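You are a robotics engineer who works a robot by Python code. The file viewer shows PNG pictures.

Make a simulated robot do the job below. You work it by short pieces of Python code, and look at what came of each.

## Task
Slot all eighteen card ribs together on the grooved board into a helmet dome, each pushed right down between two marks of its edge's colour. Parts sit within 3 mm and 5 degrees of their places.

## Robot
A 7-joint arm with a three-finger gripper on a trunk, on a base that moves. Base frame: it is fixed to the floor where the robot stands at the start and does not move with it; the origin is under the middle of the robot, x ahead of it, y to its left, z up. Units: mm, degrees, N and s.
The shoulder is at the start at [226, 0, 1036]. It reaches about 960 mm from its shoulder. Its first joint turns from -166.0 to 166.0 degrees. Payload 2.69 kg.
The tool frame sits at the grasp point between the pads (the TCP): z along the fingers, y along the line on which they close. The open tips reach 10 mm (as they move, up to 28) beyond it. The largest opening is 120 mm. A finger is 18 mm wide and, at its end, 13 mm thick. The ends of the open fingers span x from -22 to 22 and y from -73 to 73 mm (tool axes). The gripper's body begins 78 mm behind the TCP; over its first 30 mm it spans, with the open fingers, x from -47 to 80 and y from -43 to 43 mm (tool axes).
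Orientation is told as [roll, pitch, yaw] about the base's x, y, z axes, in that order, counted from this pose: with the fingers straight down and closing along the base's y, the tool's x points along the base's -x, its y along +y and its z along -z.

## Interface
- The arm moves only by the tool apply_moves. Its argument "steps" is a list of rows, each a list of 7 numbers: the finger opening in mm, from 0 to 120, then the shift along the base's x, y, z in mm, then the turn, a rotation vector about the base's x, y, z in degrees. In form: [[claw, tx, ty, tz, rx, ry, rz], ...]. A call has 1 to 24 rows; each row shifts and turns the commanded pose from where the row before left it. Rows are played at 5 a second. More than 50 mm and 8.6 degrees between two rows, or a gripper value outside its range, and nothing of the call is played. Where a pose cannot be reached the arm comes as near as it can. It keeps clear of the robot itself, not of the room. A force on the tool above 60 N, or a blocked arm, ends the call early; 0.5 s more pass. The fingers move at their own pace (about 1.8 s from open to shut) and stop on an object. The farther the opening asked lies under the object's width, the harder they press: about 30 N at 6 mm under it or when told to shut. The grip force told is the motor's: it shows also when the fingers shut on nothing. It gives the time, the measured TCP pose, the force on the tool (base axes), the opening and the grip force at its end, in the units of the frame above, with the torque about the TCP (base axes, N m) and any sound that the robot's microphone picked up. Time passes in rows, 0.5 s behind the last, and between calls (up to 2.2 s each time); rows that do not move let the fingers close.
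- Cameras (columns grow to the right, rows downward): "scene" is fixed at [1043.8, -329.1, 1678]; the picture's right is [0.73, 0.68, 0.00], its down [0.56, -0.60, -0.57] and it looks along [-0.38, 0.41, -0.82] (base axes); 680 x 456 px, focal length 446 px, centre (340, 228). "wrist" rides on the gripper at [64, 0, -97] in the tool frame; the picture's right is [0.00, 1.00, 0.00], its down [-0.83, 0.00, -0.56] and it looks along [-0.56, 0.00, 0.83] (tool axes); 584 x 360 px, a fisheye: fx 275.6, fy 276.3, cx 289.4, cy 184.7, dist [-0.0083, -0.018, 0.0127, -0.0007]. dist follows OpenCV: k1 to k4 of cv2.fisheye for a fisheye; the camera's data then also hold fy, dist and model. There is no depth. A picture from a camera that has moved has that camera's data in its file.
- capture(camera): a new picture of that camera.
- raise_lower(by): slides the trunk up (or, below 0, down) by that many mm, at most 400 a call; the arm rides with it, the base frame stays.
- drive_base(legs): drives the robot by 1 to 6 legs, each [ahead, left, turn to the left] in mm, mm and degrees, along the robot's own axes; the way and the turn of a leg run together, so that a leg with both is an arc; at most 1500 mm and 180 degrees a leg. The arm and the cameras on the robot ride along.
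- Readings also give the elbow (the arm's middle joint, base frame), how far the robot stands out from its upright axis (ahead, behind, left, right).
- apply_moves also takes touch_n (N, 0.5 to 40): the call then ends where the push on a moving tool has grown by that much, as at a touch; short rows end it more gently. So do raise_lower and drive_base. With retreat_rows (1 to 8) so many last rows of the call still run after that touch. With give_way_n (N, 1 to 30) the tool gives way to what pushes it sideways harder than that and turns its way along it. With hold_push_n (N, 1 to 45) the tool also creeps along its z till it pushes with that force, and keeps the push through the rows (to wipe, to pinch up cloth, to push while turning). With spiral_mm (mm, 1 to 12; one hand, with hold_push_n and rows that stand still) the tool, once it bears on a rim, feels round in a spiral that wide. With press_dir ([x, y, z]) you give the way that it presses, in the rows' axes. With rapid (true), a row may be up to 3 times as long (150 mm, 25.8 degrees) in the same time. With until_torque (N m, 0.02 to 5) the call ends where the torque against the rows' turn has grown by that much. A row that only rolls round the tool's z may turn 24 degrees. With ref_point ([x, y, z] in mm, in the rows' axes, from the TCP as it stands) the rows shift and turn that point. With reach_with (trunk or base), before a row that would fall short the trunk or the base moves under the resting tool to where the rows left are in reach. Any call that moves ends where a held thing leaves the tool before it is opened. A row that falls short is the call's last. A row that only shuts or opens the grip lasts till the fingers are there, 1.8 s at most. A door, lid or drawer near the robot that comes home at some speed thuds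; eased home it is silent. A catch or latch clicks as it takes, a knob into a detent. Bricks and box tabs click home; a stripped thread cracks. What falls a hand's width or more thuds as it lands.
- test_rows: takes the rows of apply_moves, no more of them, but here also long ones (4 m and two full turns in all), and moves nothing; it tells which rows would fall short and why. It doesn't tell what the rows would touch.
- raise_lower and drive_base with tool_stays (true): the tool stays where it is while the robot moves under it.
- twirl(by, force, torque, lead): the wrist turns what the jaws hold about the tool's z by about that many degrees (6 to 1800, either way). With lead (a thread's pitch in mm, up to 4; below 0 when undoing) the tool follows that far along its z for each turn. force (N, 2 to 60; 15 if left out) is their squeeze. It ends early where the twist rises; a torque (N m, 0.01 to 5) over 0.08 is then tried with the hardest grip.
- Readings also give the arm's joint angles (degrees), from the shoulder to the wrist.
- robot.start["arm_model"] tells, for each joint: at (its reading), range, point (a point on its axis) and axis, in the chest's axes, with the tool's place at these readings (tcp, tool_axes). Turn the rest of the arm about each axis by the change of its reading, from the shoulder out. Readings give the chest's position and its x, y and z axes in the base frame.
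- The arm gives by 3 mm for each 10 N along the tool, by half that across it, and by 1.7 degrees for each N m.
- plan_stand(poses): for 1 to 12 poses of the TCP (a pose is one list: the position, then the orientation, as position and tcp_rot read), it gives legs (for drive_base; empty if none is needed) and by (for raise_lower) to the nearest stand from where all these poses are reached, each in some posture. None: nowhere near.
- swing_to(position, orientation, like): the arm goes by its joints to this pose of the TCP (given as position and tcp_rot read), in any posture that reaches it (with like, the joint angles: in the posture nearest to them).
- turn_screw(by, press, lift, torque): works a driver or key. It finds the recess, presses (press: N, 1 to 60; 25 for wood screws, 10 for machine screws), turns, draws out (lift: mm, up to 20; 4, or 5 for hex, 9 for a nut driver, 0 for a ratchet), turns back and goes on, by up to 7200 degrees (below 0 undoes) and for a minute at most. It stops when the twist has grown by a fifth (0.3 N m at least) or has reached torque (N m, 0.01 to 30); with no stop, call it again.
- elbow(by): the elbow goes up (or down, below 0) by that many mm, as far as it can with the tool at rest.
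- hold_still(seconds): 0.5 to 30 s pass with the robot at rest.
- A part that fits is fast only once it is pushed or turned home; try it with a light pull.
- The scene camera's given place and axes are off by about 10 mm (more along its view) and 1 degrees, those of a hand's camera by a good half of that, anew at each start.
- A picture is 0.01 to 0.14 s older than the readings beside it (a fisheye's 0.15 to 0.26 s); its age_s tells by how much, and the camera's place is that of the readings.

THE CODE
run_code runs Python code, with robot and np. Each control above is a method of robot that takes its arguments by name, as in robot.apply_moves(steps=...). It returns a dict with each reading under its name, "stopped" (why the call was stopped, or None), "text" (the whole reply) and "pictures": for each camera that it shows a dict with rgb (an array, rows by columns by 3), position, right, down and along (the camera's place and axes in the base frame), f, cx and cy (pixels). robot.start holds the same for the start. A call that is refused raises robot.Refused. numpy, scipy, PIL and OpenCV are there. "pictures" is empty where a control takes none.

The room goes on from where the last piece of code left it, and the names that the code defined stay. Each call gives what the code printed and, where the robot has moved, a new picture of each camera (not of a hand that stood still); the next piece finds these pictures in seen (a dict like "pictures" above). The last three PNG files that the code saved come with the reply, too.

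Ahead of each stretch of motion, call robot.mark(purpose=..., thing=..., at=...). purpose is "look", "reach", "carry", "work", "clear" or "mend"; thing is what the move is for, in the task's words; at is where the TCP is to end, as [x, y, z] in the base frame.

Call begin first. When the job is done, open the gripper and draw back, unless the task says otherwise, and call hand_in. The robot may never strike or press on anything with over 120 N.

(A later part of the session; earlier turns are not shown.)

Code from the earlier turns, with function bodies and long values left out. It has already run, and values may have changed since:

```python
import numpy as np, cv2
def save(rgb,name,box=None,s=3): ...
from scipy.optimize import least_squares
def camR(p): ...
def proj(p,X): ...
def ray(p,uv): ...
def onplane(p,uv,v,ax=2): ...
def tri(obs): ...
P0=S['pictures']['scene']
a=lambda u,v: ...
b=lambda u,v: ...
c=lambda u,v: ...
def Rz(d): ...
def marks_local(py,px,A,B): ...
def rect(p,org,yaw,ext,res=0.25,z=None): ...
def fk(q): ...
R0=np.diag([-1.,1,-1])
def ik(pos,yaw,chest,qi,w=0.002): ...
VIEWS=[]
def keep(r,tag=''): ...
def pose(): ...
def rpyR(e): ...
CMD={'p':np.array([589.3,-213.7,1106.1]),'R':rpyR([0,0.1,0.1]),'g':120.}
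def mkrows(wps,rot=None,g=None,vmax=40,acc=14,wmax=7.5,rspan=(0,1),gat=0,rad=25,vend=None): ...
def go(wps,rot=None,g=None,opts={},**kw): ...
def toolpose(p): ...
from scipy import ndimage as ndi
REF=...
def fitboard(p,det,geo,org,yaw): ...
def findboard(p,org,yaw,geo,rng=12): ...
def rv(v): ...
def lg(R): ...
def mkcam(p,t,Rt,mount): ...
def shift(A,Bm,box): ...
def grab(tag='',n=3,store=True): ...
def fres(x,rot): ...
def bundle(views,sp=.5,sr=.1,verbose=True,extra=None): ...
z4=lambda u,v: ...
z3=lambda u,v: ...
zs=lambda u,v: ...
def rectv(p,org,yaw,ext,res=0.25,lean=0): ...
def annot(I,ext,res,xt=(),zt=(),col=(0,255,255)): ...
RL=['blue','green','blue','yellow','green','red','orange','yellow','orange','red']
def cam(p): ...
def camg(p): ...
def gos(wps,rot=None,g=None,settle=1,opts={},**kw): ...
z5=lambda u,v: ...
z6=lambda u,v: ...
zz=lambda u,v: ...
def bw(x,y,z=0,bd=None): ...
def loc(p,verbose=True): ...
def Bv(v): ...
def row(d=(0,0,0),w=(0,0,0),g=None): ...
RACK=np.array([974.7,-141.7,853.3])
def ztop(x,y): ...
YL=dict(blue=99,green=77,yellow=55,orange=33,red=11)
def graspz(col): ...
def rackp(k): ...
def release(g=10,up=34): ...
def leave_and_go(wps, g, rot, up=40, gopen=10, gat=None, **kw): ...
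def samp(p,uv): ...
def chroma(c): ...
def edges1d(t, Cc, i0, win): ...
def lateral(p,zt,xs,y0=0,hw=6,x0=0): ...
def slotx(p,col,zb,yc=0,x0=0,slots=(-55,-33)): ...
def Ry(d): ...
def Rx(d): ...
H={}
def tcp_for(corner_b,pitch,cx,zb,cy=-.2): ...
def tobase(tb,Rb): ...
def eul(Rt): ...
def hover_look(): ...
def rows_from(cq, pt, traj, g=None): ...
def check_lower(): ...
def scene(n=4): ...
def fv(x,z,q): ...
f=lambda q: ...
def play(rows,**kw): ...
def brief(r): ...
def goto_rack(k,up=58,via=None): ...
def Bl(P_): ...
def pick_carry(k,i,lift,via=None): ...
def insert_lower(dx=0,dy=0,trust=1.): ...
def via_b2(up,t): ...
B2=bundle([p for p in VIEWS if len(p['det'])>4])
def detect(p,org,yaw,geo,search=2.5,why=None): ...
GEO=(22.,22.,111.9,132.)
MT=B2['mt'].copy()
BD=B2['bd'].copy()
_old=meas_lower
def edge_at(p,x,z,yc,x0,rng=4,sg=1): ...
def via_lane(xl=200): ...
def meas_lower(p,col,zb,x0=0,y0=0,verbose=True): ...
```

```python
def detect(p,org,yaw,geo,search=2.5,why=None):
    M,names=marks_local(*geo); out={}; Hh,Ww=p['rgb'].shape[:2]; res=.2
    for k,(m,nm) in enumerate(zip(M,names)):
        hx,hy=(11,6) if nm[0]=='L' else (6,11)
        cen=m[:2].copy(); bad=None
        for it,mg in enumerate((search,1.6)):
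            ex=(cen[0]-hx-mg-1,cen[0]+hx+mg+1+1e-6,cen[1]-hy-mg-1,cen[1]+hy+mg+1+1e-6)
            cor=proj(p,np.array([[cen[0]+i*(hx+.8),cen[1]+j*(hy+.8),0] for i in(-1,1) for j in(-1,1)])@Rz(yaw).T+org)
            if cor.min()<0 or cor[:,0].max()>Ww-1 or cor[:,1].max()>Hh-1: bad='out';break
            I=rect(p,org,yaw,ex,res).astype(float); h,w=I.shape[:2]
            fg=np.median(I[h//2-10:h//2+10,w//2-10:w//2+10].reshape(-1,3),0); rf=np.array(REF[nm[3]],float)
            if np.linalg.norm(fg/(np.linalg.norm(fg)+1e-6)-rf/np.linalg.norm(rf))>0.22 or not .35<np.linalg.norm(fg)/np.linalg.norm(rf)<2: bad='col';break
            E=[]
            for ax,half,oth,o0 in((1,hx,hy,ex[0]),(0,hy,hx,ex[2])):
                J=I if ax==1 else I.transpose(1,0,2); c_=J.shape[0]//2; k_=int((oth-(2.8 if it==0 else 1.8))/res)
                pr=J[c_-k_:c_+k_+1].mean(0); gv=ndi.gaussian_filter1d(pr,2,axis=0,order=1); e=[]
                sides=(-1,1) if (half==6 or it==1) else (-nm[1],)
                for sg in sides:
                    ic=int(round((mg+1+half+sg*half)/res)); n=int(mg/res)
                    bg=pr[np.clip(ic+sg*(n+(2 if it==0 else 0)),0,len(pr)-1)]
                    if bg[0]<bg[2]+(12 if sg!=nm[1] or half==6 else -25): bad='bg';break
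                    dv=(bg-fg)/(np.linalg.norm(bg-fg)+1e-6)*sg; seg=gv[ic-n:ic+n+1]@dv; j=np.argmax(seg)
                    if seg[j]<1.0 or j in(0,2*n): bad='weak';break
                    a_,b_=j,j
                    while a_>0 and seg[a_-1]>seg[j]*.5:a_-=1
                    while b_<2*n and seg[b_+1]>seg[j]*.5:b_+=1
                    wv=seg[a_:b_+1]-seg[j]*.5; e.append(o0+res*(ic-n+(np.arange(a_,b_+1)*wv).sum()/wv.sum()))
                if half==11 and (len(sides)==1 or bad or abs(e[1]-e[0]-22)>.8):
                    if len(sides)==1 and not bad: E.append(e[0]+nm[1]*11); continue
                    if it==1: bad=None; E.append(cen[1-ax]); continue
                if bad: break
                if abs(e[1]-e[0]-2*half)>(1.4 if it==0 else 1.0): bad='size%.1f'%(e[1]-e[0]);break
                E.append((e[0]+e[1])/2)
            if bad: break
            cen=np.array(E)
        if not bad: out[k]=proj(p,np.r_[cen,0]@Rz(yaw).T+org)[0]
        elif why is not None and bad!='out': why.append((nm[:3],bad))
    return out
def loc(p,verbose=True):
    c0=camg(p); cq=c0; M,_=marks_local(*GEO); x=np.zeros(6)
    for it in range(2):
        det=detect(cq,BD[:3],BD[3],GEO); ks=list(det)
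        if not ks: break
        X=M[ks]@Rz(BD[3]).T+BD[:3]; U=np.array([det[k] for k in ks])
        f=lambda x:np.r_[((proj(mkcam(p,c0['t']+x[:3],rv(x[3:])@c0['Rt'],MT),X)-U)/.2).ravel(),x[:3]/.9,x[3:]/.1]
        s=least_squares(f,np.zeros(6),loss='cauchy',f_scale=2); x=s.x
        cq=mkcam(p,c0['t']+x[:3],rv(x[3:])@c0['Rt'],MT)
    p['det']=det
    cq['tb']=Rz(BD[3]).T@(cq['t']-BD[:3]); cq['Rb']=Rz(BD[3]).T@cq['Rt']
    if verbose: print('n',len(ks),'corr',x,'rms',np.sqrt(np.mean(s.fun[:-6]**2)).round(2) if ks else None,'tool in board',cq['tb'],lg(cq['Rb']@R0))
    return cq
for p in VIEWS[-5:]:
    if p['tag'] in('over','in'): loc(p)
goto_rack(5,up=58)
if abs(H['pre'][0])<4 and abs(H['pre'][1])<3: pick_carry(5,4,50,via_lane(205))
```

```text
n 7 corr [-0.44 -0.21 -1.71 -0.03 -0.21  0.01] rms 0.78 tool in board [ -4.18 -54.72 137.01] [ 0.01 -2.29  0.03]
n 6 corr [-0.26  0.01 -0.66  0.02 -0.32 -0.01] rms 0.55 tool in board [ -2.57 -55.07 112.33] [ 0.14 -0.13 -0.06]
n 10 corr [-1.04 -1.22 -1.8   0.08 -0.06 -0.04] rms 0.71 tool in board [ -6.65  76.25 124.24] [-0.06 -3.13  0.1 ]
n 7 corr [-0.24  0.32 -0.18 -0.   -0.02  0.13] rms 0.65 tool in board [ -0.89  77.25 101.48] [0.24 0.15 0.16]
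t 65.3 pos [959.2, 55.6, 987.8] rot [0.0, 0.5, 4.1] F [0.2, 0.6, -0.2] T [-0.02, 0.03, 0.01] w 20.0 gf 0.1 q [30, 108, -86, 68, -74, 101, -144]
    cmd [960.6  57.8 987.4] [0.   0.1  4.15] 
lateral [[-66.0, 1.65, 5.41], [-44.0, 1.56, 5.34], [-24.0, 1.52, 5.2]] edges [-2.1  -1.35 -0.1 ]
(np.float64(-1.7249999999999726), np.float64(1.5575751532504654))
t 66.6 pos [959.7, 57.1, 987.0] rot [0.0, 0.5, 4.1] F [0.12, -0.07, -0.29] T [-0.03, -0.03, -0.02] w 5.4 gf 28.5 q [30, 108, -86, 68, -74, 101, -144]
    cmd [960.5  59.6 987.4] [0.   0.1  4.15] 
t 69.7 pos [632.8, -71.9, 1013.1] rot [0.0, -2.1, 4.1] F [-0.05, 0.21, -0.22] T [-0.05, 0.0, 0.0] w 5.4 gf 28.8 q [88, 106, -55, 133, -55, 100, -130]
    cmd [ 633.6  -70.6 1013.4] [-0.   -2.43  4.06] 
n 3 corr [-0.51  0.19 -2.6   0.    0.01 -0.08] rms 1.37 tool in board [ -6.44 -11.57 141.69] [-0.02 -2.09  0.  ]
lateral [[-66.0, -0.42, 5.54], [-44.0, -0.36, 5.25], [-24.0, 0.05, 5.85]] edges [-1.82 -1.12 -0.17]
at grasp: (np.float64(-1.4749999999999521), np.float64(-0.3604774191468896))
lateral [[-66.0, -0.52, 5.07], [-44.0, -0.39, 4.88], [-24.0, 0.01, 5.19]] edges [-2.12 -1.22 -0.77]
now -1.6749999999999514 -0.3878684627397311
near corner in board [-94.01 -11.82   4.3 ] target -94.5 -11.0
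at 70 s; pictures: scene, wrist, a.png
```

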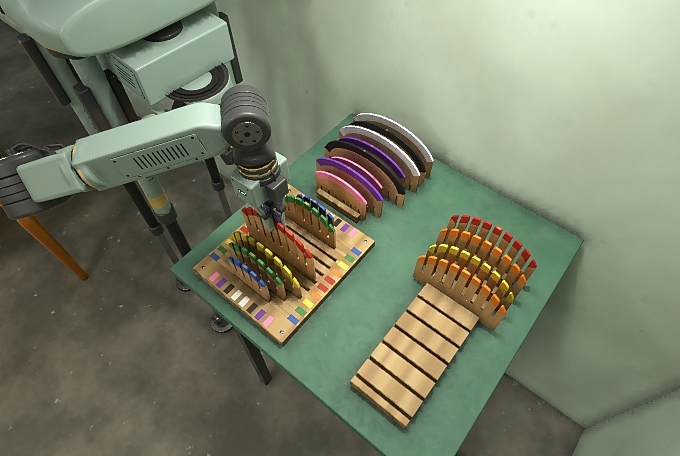

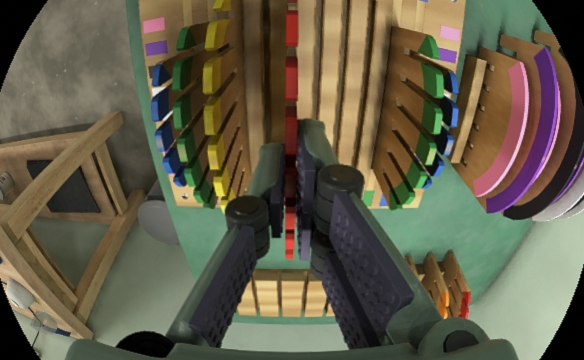

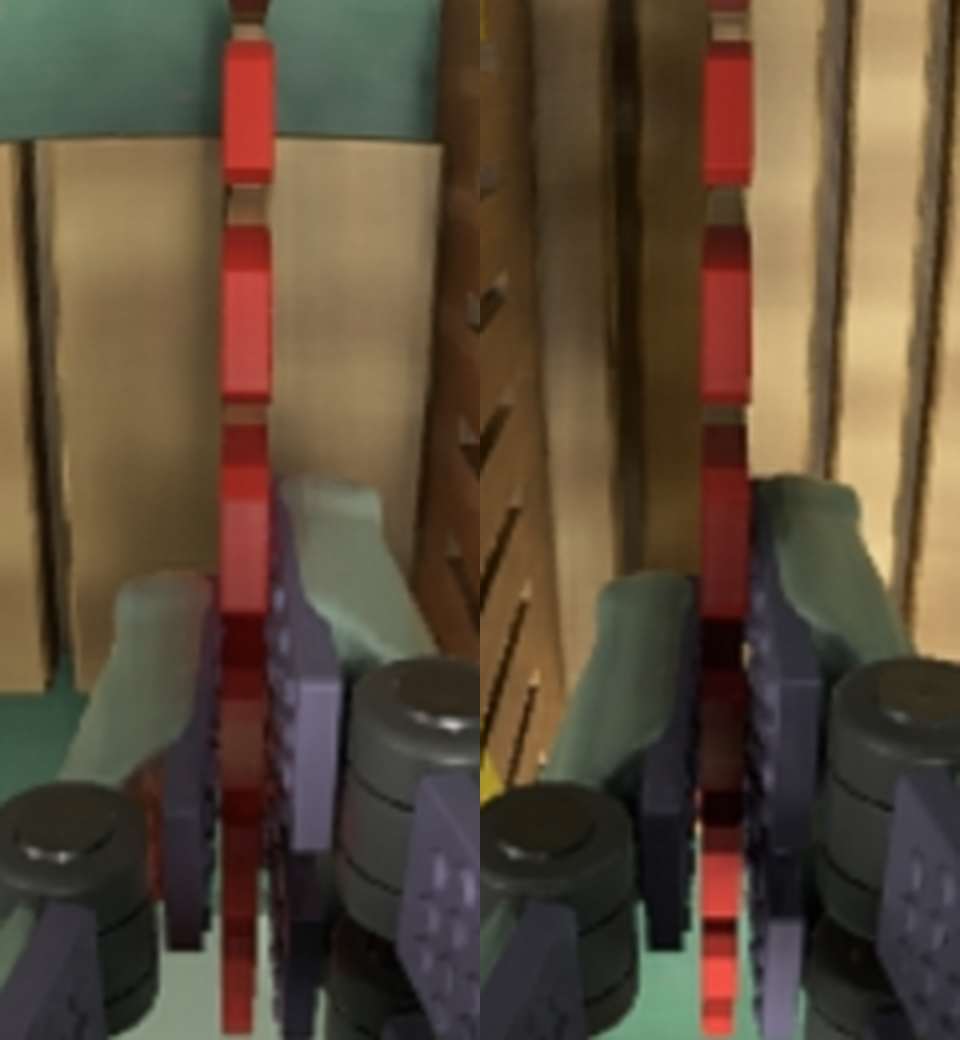

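```python
insert_lower()
```

```text
t 72.7 pos [637.5, -70.4, 989.5] rot [0.0, 0.2, 3.9] F [-0.9, 1.1, 1.4] T [0.01, 0.09, -0.01] w 5.4 gf 28.5 q [86, 106, -60, 133, -57, 99, -130]
    cmd [638.3 -69.5 989.4] [ 0.02 -0.34  4.06] stopped in row 12: the force on the tool changed by as much as was asked; the commanded pose now lies on the row's line, as far along as the tool got
n 3 corr [ 0.28 -0.31 -1.62 -0.02 -0.02  0.03] rms 0.24 tool in board [ -1.24 -10.81 119.01] [ 0.    0.18 -0.05]
lateral [[-66.0, -0.48, 5.15], [-44.0, -0.35, 4.92], [-24.0, 0.07, 5.3]] edges [-2.02 -1.27 -0.52]
near corner [-94.21 -10.92 -14.8 ] far corner [ 94.19 -11.08 -15.39]
at 73 s; pictures: scene, wrist, a.png
```

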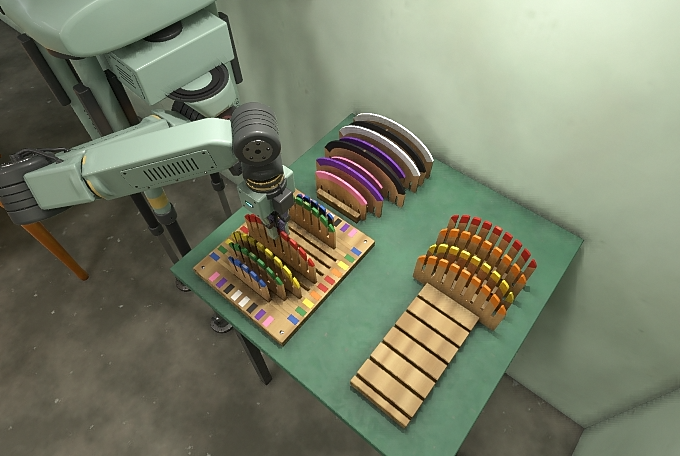

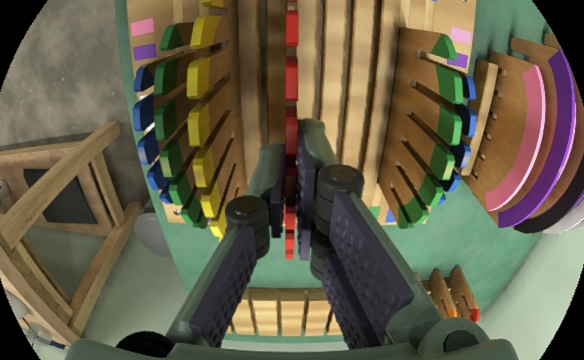

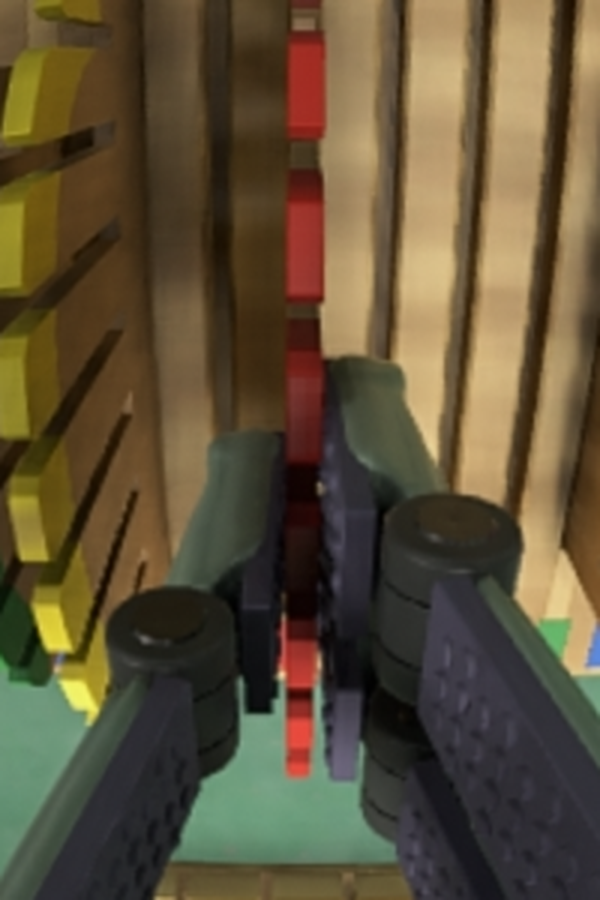

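```python
goto_rack(6,up=48)
if abs(H['pre'][0])<4 and abs(H['pre'][1])<3.5: pick_carry(6,3,50,via_lane(225))
```

```text
t 76.0 pos [955.8, 97.2, 986.0] rot [0.0, 0.4, 4.1] F [-0.7, 0.3, 0.6] T [-0.01, -0.03, -0.02] w 20.0 gf 0.1 q [26, 109, -87, 67, -73, 100, -141]
    cmd [957.7  97.7 984.7] [0.   0.1  4.15] 
lateral [[-66.0, 0.3, 5.32], [-44.0, 0.37, 5.23], [-24.0, 0.46, 5.19]] edges [-2.45 -1.8  -0.75]
(np.float64(-2.1249999999999716), np.float64(0.37099992771435053))
t 76.9 pos [955.7, 97.3, 986.0] rot [0.1, 0.4, 4.0] F [-0.06, 0.15, 0.05] T [0.02, 0.01, 0.0] w 5.2 gf 28.5 q [26, 109, -87, 67, -73, 100, -141]
    cmd [957.7  97.7 984.7] [0.   0.1  4.15] 
t 80.2 pos [633.1, -94.8, 1012.1] rot [0.0, -2.1, 4.0] F [-0.21, -0.09, -0.61] T [-0.01, 0.01, 0.02] w 5.2 gf 28.8 q [90, 105, -56, 132, -57, 102, -134]
    cmd [ 634.8  -92.6 1012. ] [-0.   -2.44  4.06] 
n 6 corr [ 0.58  0.78 -1.   -0.05 -0.04  0.06] rms 1.86 tool in board [ -7.11 -33.84 141.86] [-0.   -2.15  0.07]
lateral [[-66.0, -0.24, 5.67], [-44.0, -0.32, 5.69], [-24.0, -0.15, 6.38]] edges [-2.42 -1.92 -0.97]
at grasp: (np.float64(-2.17499999999995), np.float64(-0.2825724613166106))
lateral [[-66.0, -0.4, 6.67], [-44.0, 0.24, 4.78], [-24.0, -0.53, 6.23]] edges [-2.87 -2.07 -1.62]
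now -2.474999999999949 -0.1451751511804179
near corner in board [-93.58 -34.15   5.81] target -94.3 -33.0
at 80 s; pictures: scene, wrist, a.png
```

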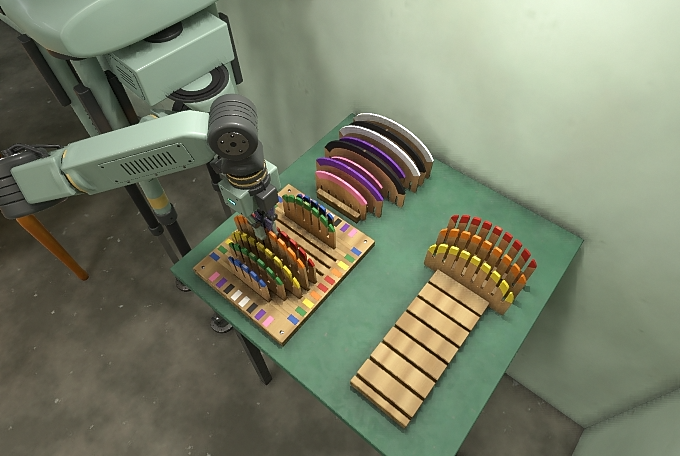

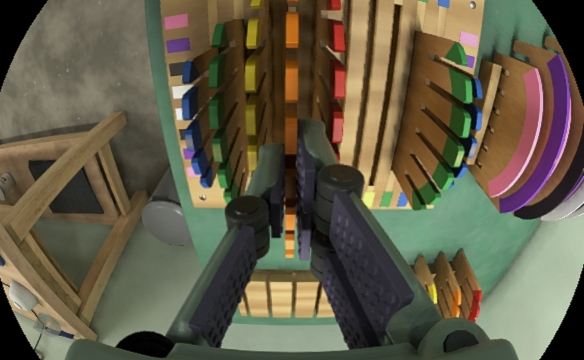

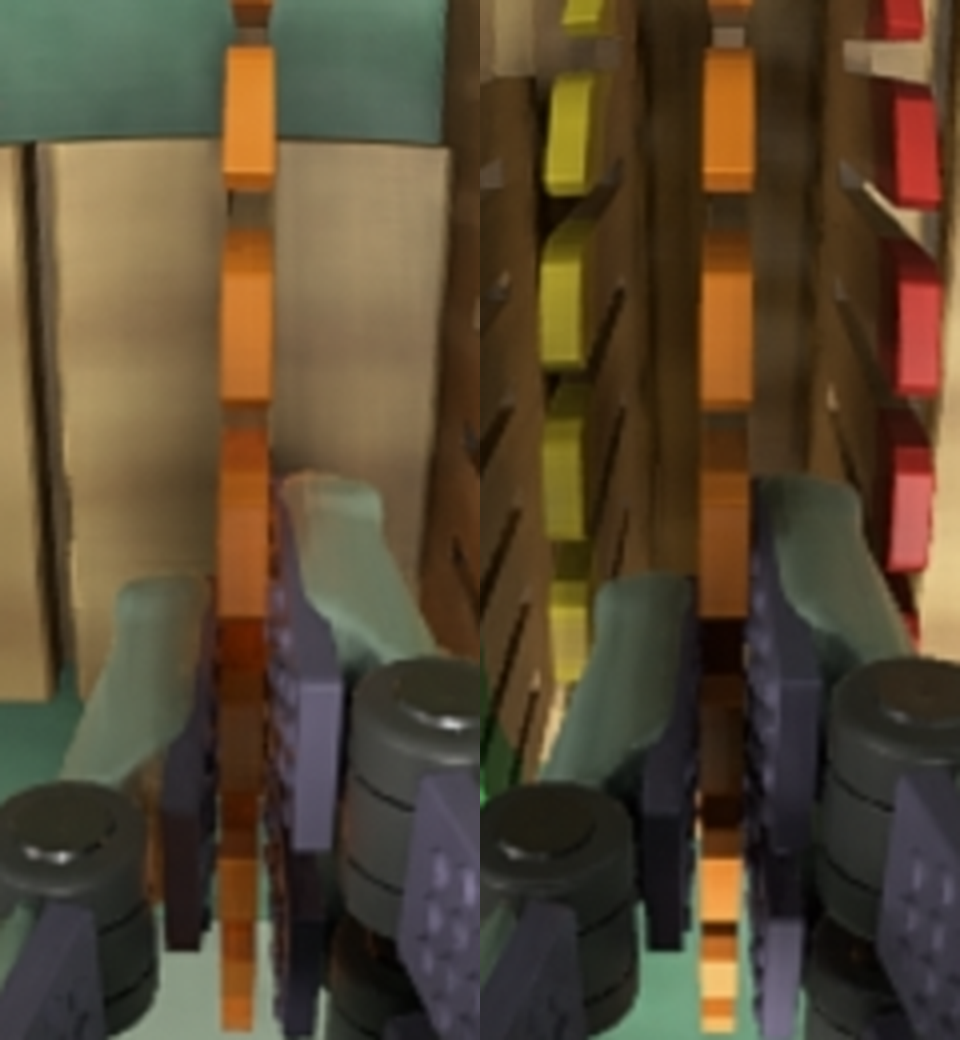

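```python
insert_lower(dx=-.3)
```

```text
t 83.2 pos [637.6, -91.6, 987.9] rot [0.0, 0.3, 4.0] F [1.5, 1.0, 0.9] T [0.01, -0.07, -0.05] w 5.2 gf 28.9 q [89, 104, -61, 133, -59, 100, -133]
    cmd [639.1 -91.3 988. ] [-0.   -0.28  4.  ] stopped in row 12: the force on the tool changed by as much as was asked; the commanded pose now lies on the row's line, as far along as the tool got
n 3 corr [ 0.19 -0.15 -1.02  0.   -0.01 -0.09] rms 0.19 tool in board [ -2.04 -31.92 117.51] [-0.    0.29 -0.17]
lateral [[-66.0, -0.37, 6.88], [-44.0, 0.4, 4.92], [-24.0, 1.27, 2.72]] edges [-2.72 -2.02 -1.07]
near corner [-94.33 -31.86 -14.73] far corner [ 93.67 -32.41 -15.67]
at 83 s; pictures: scene, wrist, a.png
```

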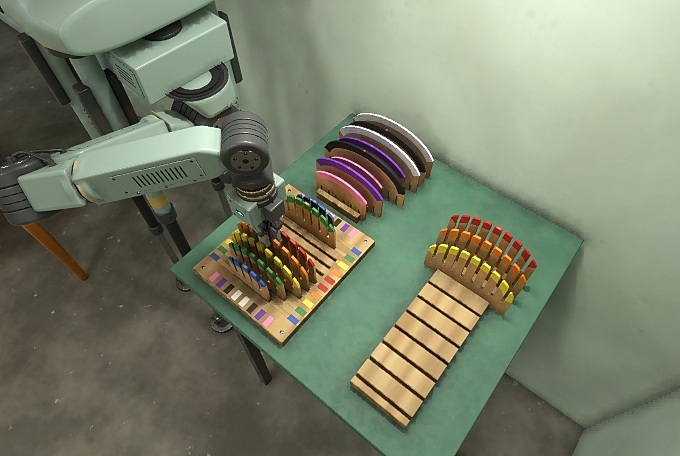

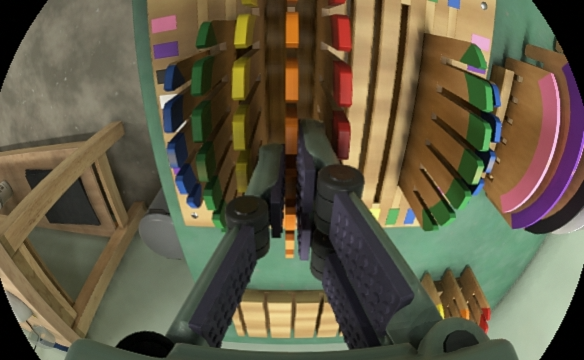

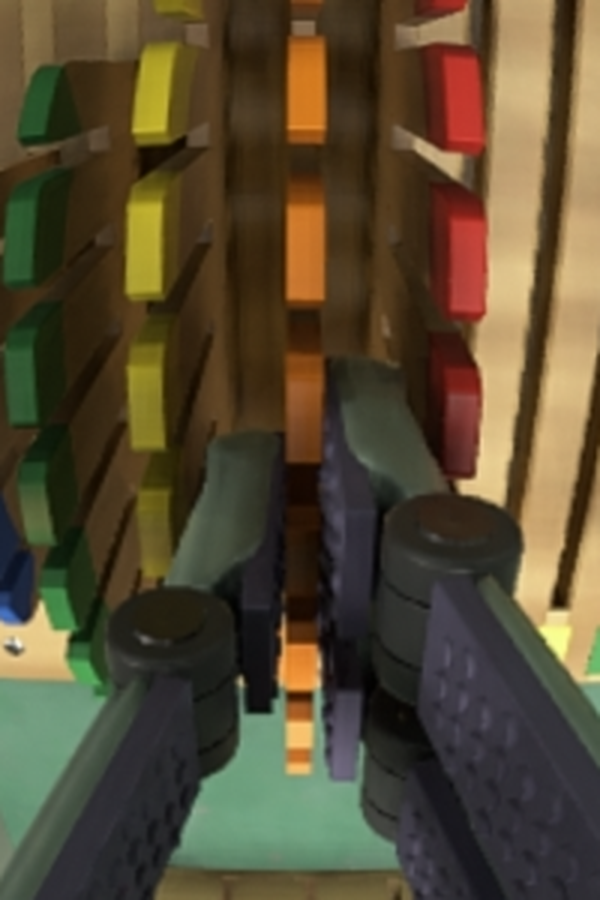

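```python
def goto_rack(k,up=52):
    col=RL[k]; t=rackp(k)+[.8,.6,-.5]
    robot.mark(purpose="reach",thing=col+" rib",at=list(t))
    zc=max(CMD['p'][2]+up,t[2]+48,1036)
    r=leave_and_go([np.r_[t[:2],zc],t],20,[0,-0.2,4.15],up=zc-CMD['p'][2],gopen=9,rad=16,vmax=46,acc=13,vend=7,rspan=(.12,.85))
    p=grab('at_rack'); zb=r['position'][2]-RACK[2]
    H['pre']=meas_lower(p,col,zb,0,0); print(H['pre'])
    save(p['rgb'],'a.png',(190,0,390,300),3)
goto_rack(7)
if abs(H['pre'][0])<4 and abs(H['pre'][1])<3.5: pick_carry(7,7,50,via_lane(220))
```

```text
t 86.6 pos [953.6, 138.2, 976.5] rot [-0.1, 0.1, 3.9] F [0.5, 0.2, 0.4] T [0.04, 0.01, 0.03] w 20.1 gf 0.1 q [22, 108, -88, 67, -74, 99, -138]
    cmd [955.7 138.2 978.6] [ 0.   -0.2   4.15] 
lateral [[-66.0, -0.13, 5.48], [-44.0, -0.28, 5.56], [-24.0, -0.04, 5.72]] edges [-1.95 -1.15  0.05]
(np.float64(-1.5499999999999732), np.float64(-0.12615311791458295))
t 88.0 pos [953.6, 138.2, 976.5] rot [-0.1, 0.1, 3.9] F [-0.22, -0.03, 0.12] T [-0.02, 0.0, -0.04] w 5.1 gf 28.6 q [22, 108, -88, 67, -74, 99, -138]
    cmd [955.7 138.2 978.6] [ 0.   -0.2   4.15] 
t 91.1 pos [627.8, -3.9, 1002.7] rot [0.1, -2.0, 4.1] F [0.36, 0.23, -0.55] T [0.0, -0.01, -0.01] w 5.1 gf 28.1 q [78, 108, -56, 136, -54, 97, -117]
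    cmd [ 629.5   -4.8 1002.5] [-0.   -2.47  4.06] 
n 3 corr [-0.83 -0.9  -1.89  0.    0.   -0.04] rms 0.58 tool in board [ -7.09  54.62 131.27] [ 0.12 -1.98 -0.03]
lateral [[-66.0, -0.24, 5.78], [-44.0, -0.31, 5.65], [-24.0, -0.01, 5.98]] edges [-1.9  -1.45 -0.65]
at grasp: (np.float64(-1.6749999999999514), np.float64(-0.2408288052809946))
lateral [[-66.0, -0.5, 6.18], [-44.0, -0.6, 6.06], [-24.0, -0.22, 5.93]] edges [-2.15 -1.5  -1.1 ]
now -1.8249999999999509 -0.5044366025274325
near corner in board [-93.86  54.73   5.  ] target -93.2 55.0
at 91 s; pictures: scene, wrist, a.png
```

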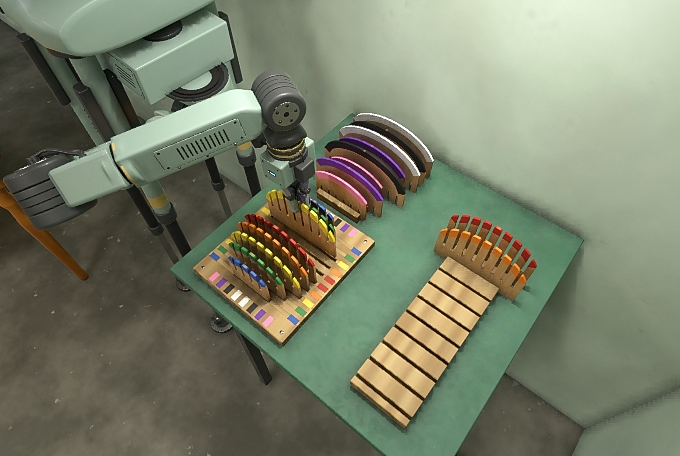

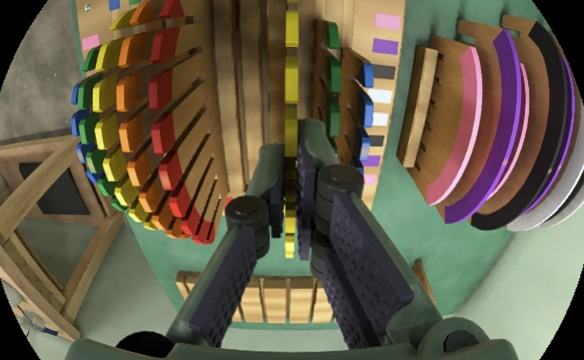

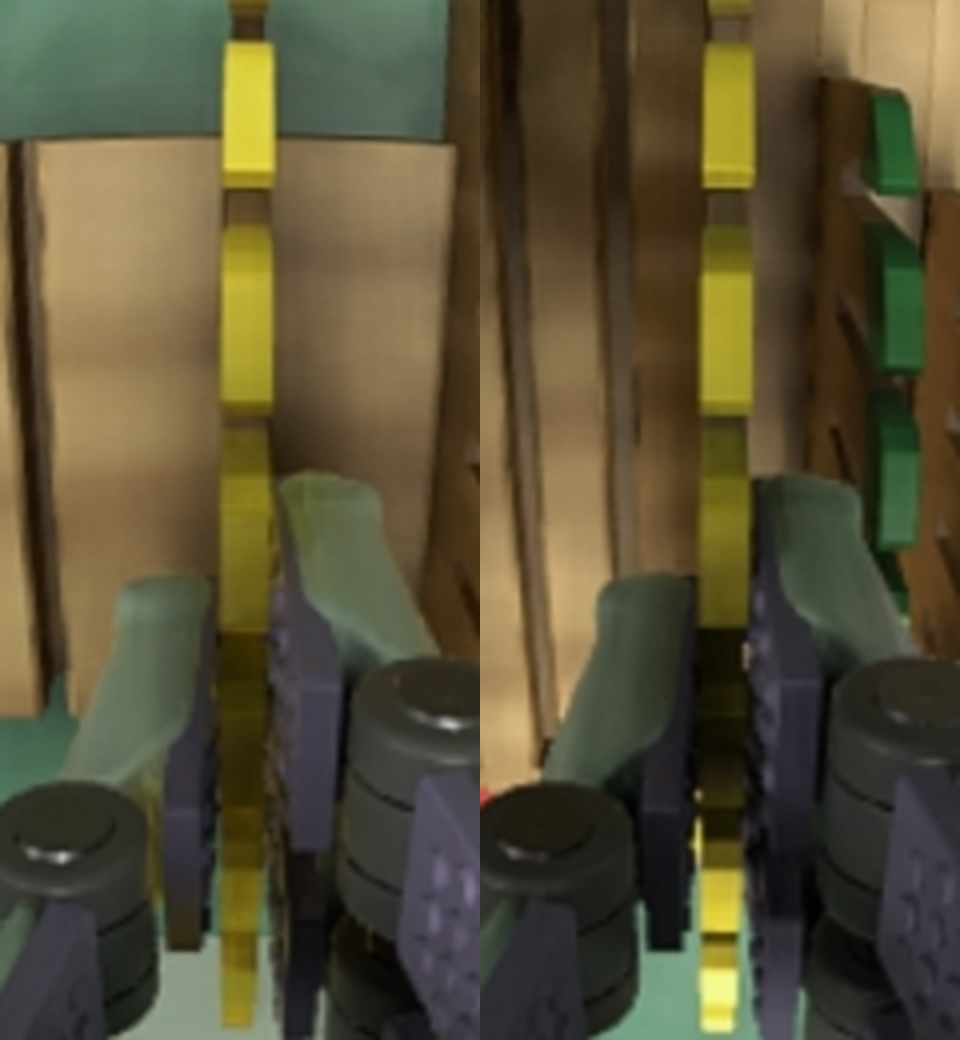

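```python
insert_lower(dx=-.5)
```

```text
t 93.9 pos [633.2, -5.1, 979.7] rot [-0.1, 0.0, 4.0] F [0.0, -0.2, 0.3] T [0.02, -0.01, -0.01] w 5.1 gf 28.7 q [76, 108, -61, 137, -56, 95, -117]
    cmd [634.2  -3.8 979.7] [-0.12 -0.49  4.1 ] stopped in row 12: the force on the tool changed by as much as was asked; the commanded pose now lies on the row's line, as far along as the tool got
n 2 corr [-0.7   0.47 -0.09  0.01  0.01  0.02] rms 0.77 tool in board [ -1.95  54.71 110.  ] [-0.14  0.01 -0.04]
lateral [[-66.0, -0.47, 6.32], [-44.0, -0.02, 5.71], [-24.0, -0.29, 6.07]] edges [-2.17 -1.47 -1.17]
near corner [-93.05  54.27 -13.19] far corner [ 92.75  54.15 -13.22]
at 94 s; pictures: scene, wrist, a.png
```

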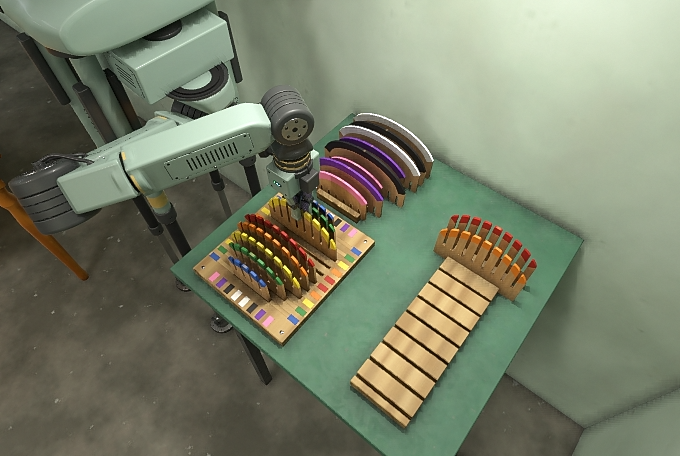

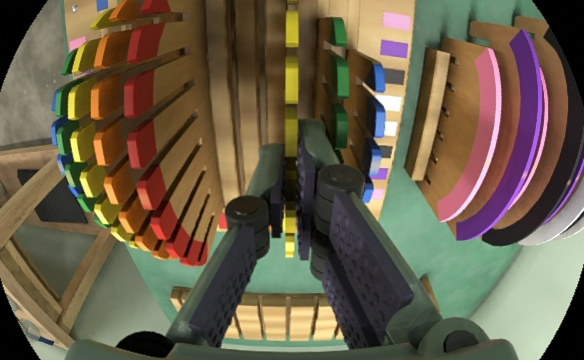

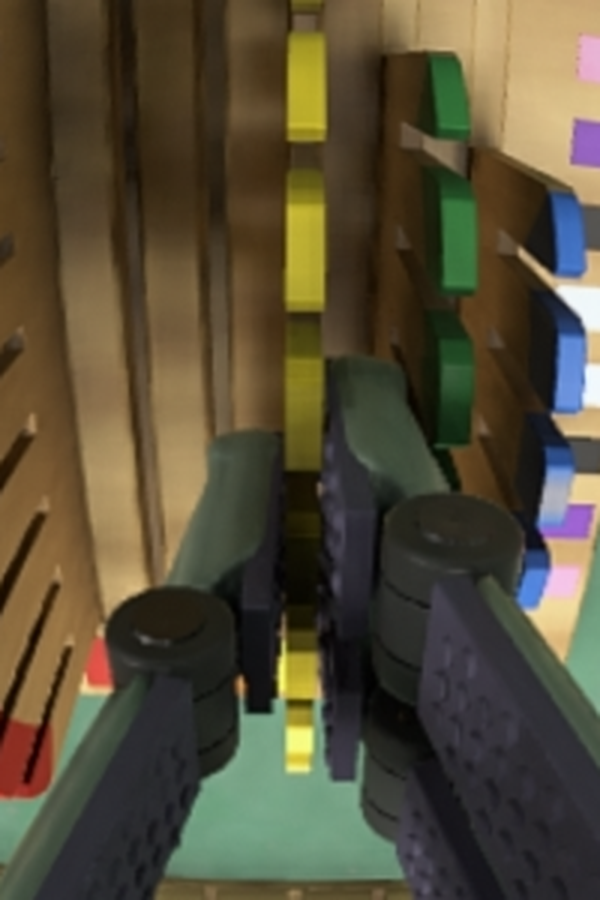

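```python
goto_rack(8)
if abs(H['pre'][0])<4 and abs(H['pre'][1])<3.5: pick_carry(8,6,50,via_lane(225))
```

```text
t 97.4 pos [952.7, 178.4, 983.1] rot [-0.1, 0.0, 4.0] F [0.6, 0.5, -0.5] T [0.01, -0.01, 0.03] w 20.0 gf 0.0 q [17, 108, -88, 64, -74, 100, -136]
    cmd [952.9 178.1 984.2] [ 0.   -0.2   4.15] 
lateral [[-66.0, 0.25, 5.64], [-44.0, 0.33, 5.73], [-24.0, -0.09, 5.11]] edges [-1.1  -0.3   0.85]
(np.float64(-0.6999999999999762), np.float64(0.25121768918327314))
t 98.5 pos [952.8, 178.4, 983.0] rot [-0.1, 0.0, 4.0] F [-0.11, -0.23, 0.25] T [0.02, 0.02, -0.03] w 5.1 gf 29.0 q [17, 108, -88, 64, -74, 100, -136]
    cmd [952.9 178.1 984.2] [ 0.   -0.2   4.15] 
t 101.8 pos [629.8, -27.6, 1008.4] rot [0.0, -2.0, 4.0] F [0.28, 0.1, -0.59] T [0.05, 0.01, 0.01] w 5.1 gf 28.4 q [81, 108, -56, 135, -54, 98, -122]
    cmd [ 631.7  -26.7 1009.1] [-0.   -2.44  4.06] 
n 3 corr [-0.12  0.38 -1.12  0.03 -0.02 -0.03] rms 0.73 tool in board [ -5.49  32.53 137.19] [ 0.06 -2.   -0.06]
lateral [[-66.0, -0.12, 5.73], [-44.0, 0.06, 5.72], [-24.0, 0.04, 6.04]] edges [-1.2  -0.85  0.25]
at grasp: (np.float64(-1.0249999999999537), np.float64(0.03964737811259833))
lateral [[-66.0, -0.56, 5.88], [-44.0, -0.21, 5.31], [-24.0, -0.32, 6.24]] edges [-1.5  -0.95  0.05]
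now -1.224999999999953 -0.32239114963311355
near corner in board [-93.68  32.54   4.28] target -94.3 33.0
at 102 s; pictures: scene, wrist, a.png
```

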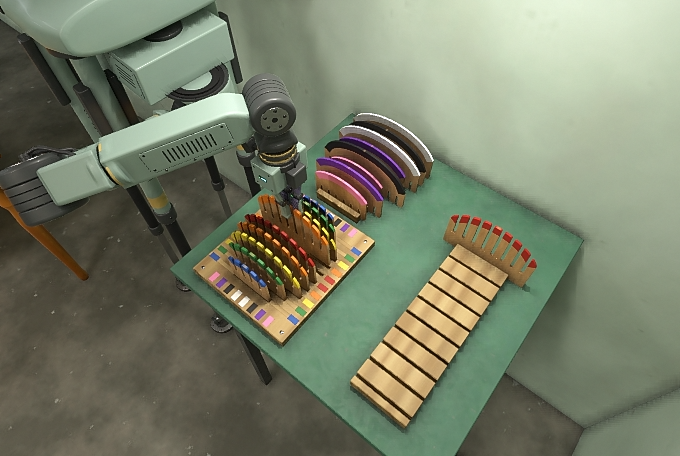

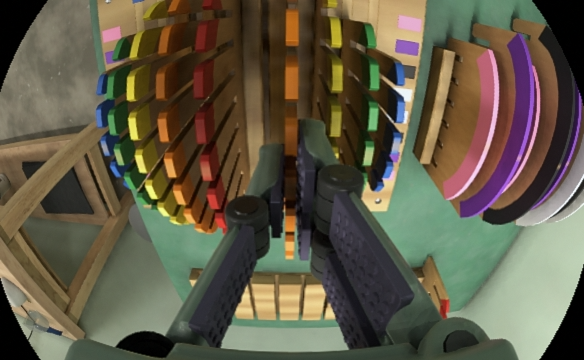

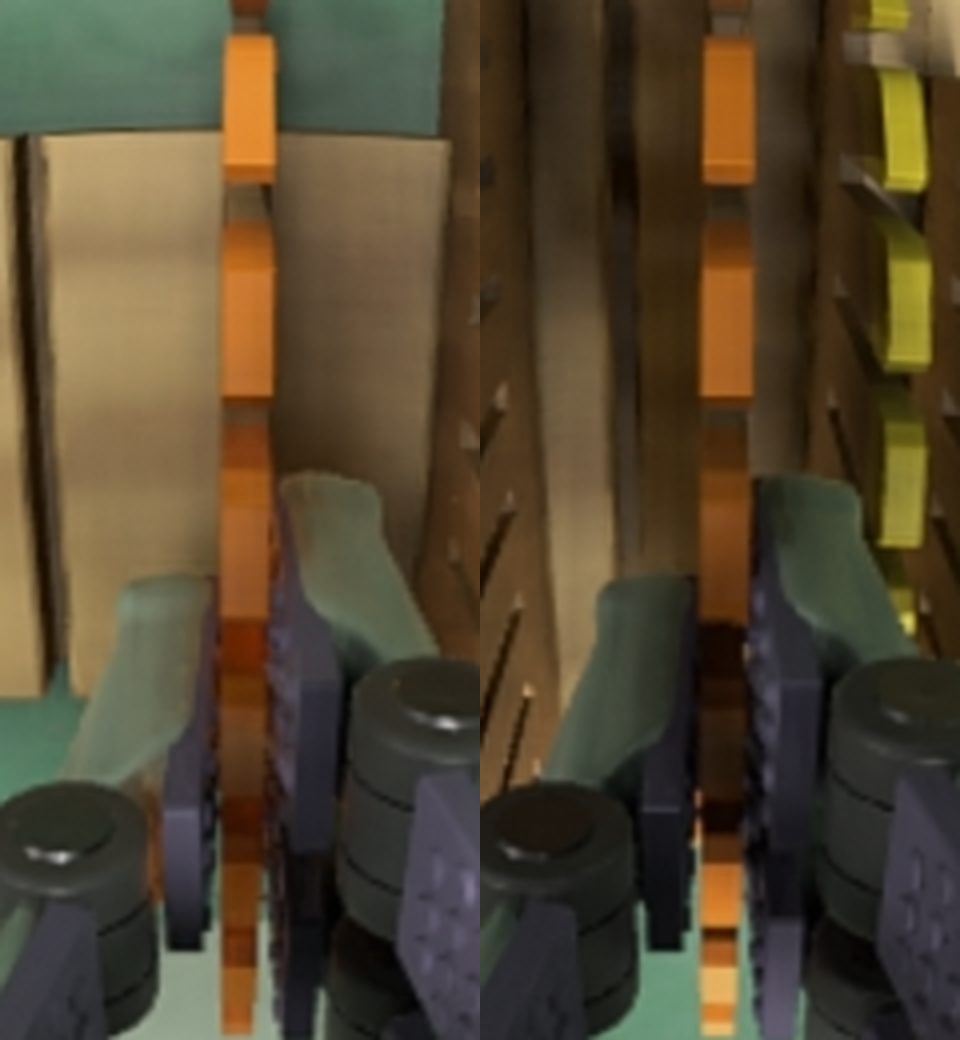

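```python
d=insert_lower(dx=-.3)
if d<-12.5:
    goto_rack(9)
    if abs(H['pre'][0])<4 and abs(H['pre'][1])<3.5: pick_carry(9,5,50,via_lane(228))
```

```text
t 104.8 pos [634.5, -26.4, 985.4] rot [0.1, -0.1, 4.0] F [1.4, 1.5, 0.9] T [-0.03, 0.02, -0.02] w 5.1 gf 28.3 q [80, 107, -60, 136, -57, 97, -121]
    cmd [635.6 -25.7 985.4] [-0.05 -0.44  4.12] stopped in row 12: the force on the tool changed by as much as was asked; the commanded pose now lies on the row's line, as far along as the tool got
n 2 corr [ 0.24 -0.35 -0.08 -0.01 -0.01  0.02] rms 0.54 tool in board [ -1.1   32.75 115.48] [ 0.05 -0.08 -0.01]
lateral [[-66.0, -0.55, 6.05], [-44.0, -0.02, 5.49], [-24.0, -0.38, 5.92]] edges [-1.52 -1.02  0.03]
near corner [-93.64  32.67 -14.41] far corner [ 94.36  32.64 -14.14]
t 108.3 pos [948.7, 217.4, 986.6] rot [0.1, -0.1, 4.0] F [-0.2, 1.0, -0.3] T [-0.01, -0.03, 0.01] w 20.0 gf 0.1 q [12, 109, -90, 60, -74, 100, -134]
    cmd [950.1 218.  986.9] [ 0.   -0.2   4.15] 
lateral [[-66.0, 1.29, 5.28], [-44.0, 1.15, 5.27], [-24.0, 1.22, 5.04]] edges [-1.8  -1.15 -0.05]
(np.float64(-1.4749999999999734), np.float64(1.2196524844280203))
t 109.4 pos [948.6, 218.0, 986.3] rot [0.1, -0.1, 4.0] F [0.19, -0.48, -0.38] T [0.02, -0.01, 0.02] w 4.9 gf 28.5 q [11, 109, -90, 60, -74, 100, -134]
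    cmd [950.  219.4 986.9] [ 0.   -0.2   4.15] 
t 113.1 pos [632.1, -49.4, 1012.4] rot [-0.1, -1.9, 4.0] F [0.09, -0.09, -0.69] T [-0.03, 0.02, 0.02] w 5.3 gf 28.8 q [85, 107, -55, 134, -54, 100, -126]
    cmd [ 632.3  -48.7 1012.5] [-0.   -2.43  4.06] 
n 3 corr [-1.38  0.02 -0.94  0.01  0.01 -0.01] rms 0.81 tool in board [ -6.89   9.9  141.38] [-0.06 -1.9  -0.1 ]
lateral [[-66.0, -0.07, 5.61], [-44.0, -0.16, 5.46], [-24.0, 0.09, 5.51]] edges [-1.32 -0.82 -0.12]
at grasp: (np.float64(-1.0749999999999535), np.float64(-0.07022179671083872))
lateral [[-66.0, -0.29, 5.37], [-44.0, -0.23, 5.13], [-24.0, -0.01, 5.07]] edges [-1.67 -1.02 -0.02]
now -1.3499999999999526 -0.22608741409205146
near corner in board [-95.28   9.72   5.23] target -94.5 11.0
at 113 s; pictures: scene, wrist, a.png
```

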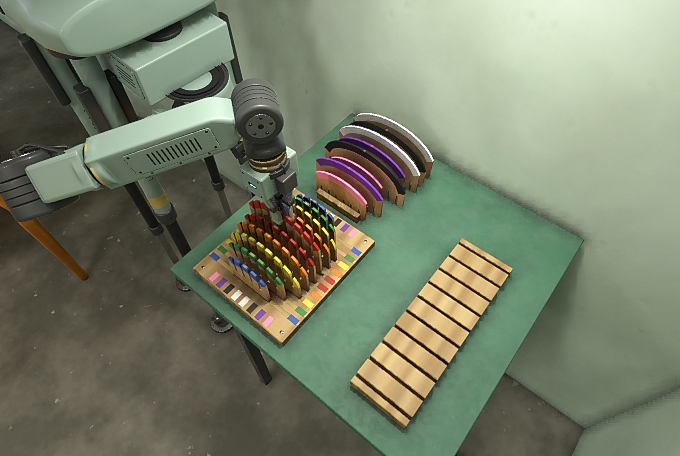

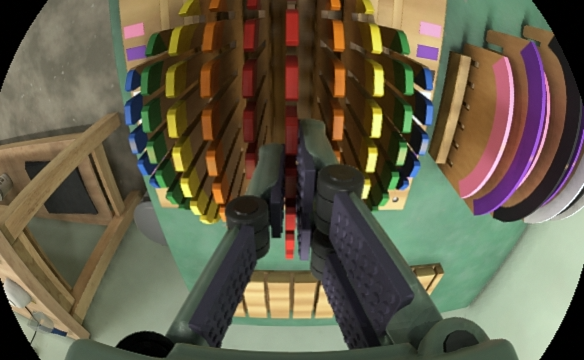

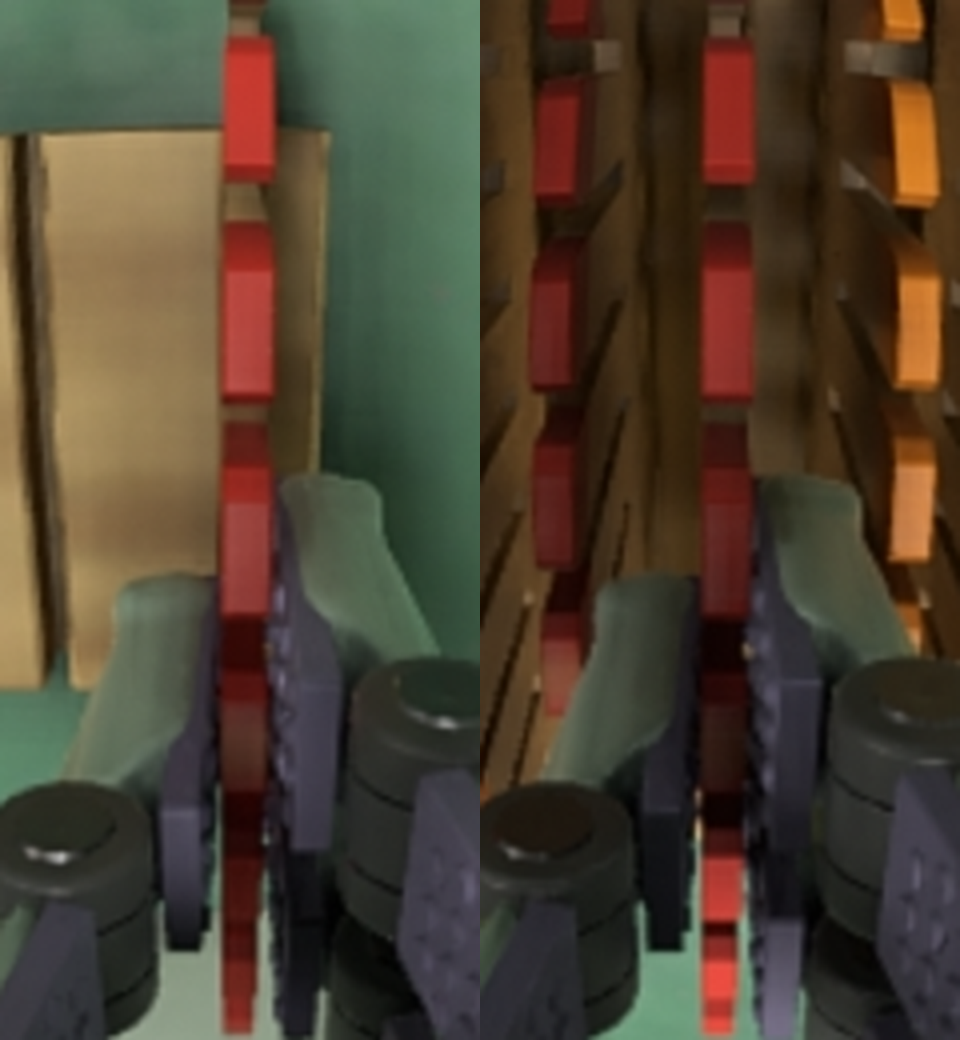

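```python
d=insert_lower(dx=-.4,dy=-.3)
print(d)
```

```text
t 116.0 pos [635.9, -48.4, 988.4] rot [0.0, 0.0, 4.1] F [-0.2, -0.3, 0.5] T [-0.01, 0.11, -0.01] w 5.3 gf 28.3 q [84, 107, -60, 135, -57, 98, -126]
    cmd [637.4 -47.3 988.4] [ 0.06 -0.54  4.17] stopped in row 12: the force on the tool changed by as much as was asked; the commanded pose now lies on the row's line, as far along as the tool got
n 4 corr [ 0.19  0.87 -1.76  0.04 -0.02 -0.07] rms 1.38 tool in board [ -0.7   11.66 117.7 ] [ 0.05 -0.09 -0.06]
lateral [[-66.0, -0.28, 5.35], [-44.0, -0.15, 5.19], [-24.0, 0.04, 5.12]] edges [-1.9  -1.    0.05]
near corner [-93.25  11.67 -15.59] far corner [ 95.15  11.47 -15.3 ]
-15.447409307185154
at 116 s; pictures: scene, wrist, a.png
```

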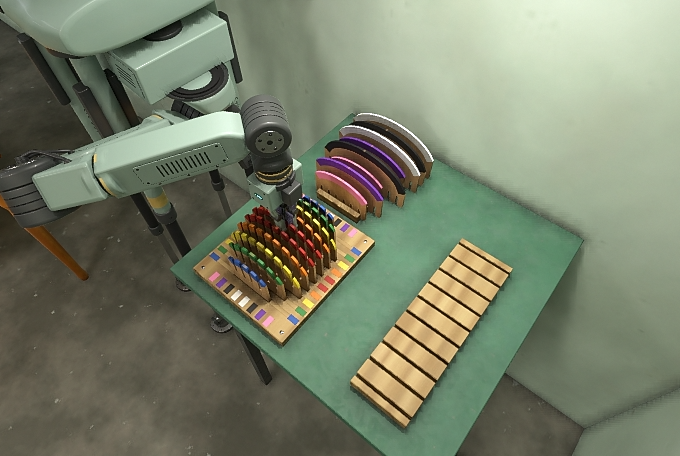

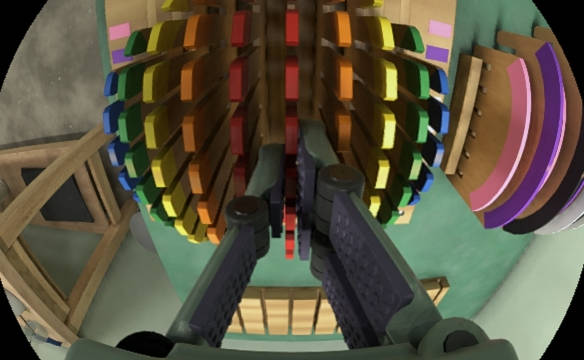

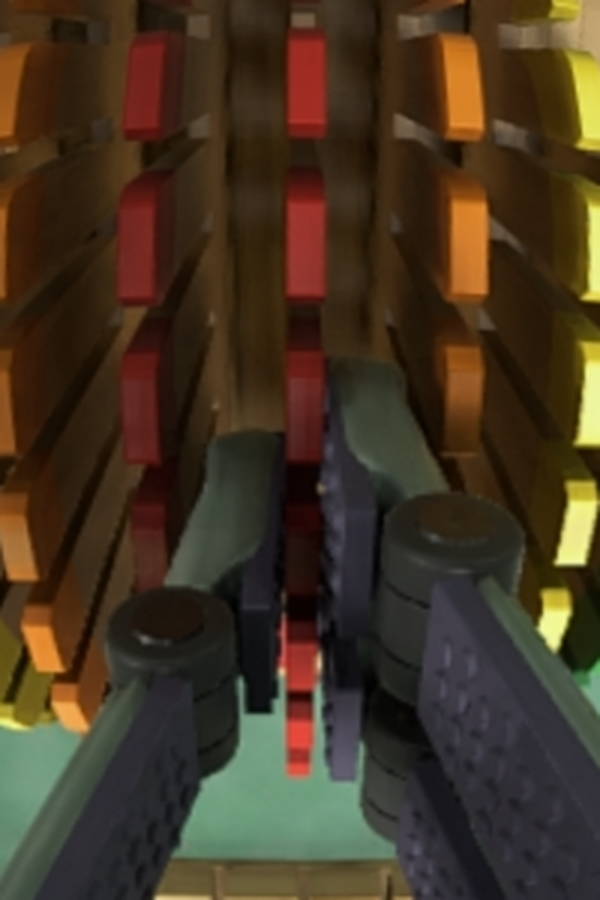

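```python
for i,p in enumerate(VIEWS): print(i,p['tag'],p['tcp'],end='; ')
iv=[i for i,p in enumerate(VIEWS) if p['tag']=='over' and p['tcp'][1]>30][0]; print(iv)
CA=loc(VIEWS[iv]); CB=loc(VIEWS[iv+1]); CC=B2['cams'][2]; CC['rgb']=VIEWS[2]['rgb']
save(CA['rgb'],'a.png',(350,0,584,260),5); save(CC['rgb'],'b.png',(460,50,584,260),6); save(P0['rgb'],'c.png',(305,105,445,230),9)
```

```text
0 start [ 459.3 -213.1 1106. ]; 1 afterdrive [ 589.2 -214.  1106.2]; 2 board1 [ 602.4 -109.2  999.6]; 3 mid1 [ 718.7 -114.  1025.2]; 4 mid2 [ 879.2 -135.1 1029.6]; 5 hover_b1 [ 973.7 -139.3  995.3]; 6 grip_b1 [ 975.9 -142.3  955.2]; 7 over_g0 [ 646.4 -156.6  980.9]; 8 in_g0 [ 648.1 -158.2  969.7]; 9 at_g1 [ 971.3 -102.8  969.8]; 10 over [ 638.  -138.7  991.9]; 11 in [ 643.4 -134.1  982.1]; 12 in [ 642.1 -136.7  971.8]; 13 at_rack [968.5 -62.3 953.5]; 14 over [624.3  39.5 977.4]; 15 in [629.4  39.1 954.8]; 16 at_rack [964.  -23.  980.2]; 17 over [ 638.9 -114.6 1009.3]; 18 in [ 639.8 -114.5  982.6]; 19 at_rack [963.   16.9 969.3]; 20 over [626.9  17.7 994.8]; 21 in [631.5  17.3 971. ]; 22 at_rack [959.2  55.6 987.8]; 23 over [ 632.8  -71.9 1013.1]; 24 in [637.5 -70.4 989.5]; 25 at_rack [955.8  97.2 986. ]; 26 over [ 633.1  -94.8 1012.1]; 27 in [637.6 -91.6 987.9]; 28 at_rack [953.6 138.2 976.5]; 29 over [ 627.8   -3.9 1002.7]; 30 in [633.2  -5.1 979.7]; 31 at_rack [952.7 178.4 983.1]; 32 over [ 629.8  -27.6 1008.4]; 33 in [634.5 -26.4 985.4]; 34 at_rack [948.7 217.4 986.6]; 35 over [ 632.1  -49.4 1012.4]; 36 in [635.9 -48.4 988.4]; 14
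n 10 corr [-0.41 -0.02 -0.48 -0.01 -0.13  0.09] rms 0.79 tool in board [ -7.13  99.61 107.96] [ 0.07 -4.35 -0.03]
n 9 corr [-0.15  0.55  0.07 -0.06 -0.02  0.14] rms 0.79 tool in board [-1.5  99.25 85.24] [ 0.04  0.   -0.04]
at 116 s; pictures: a.png, b.png, c.png
```

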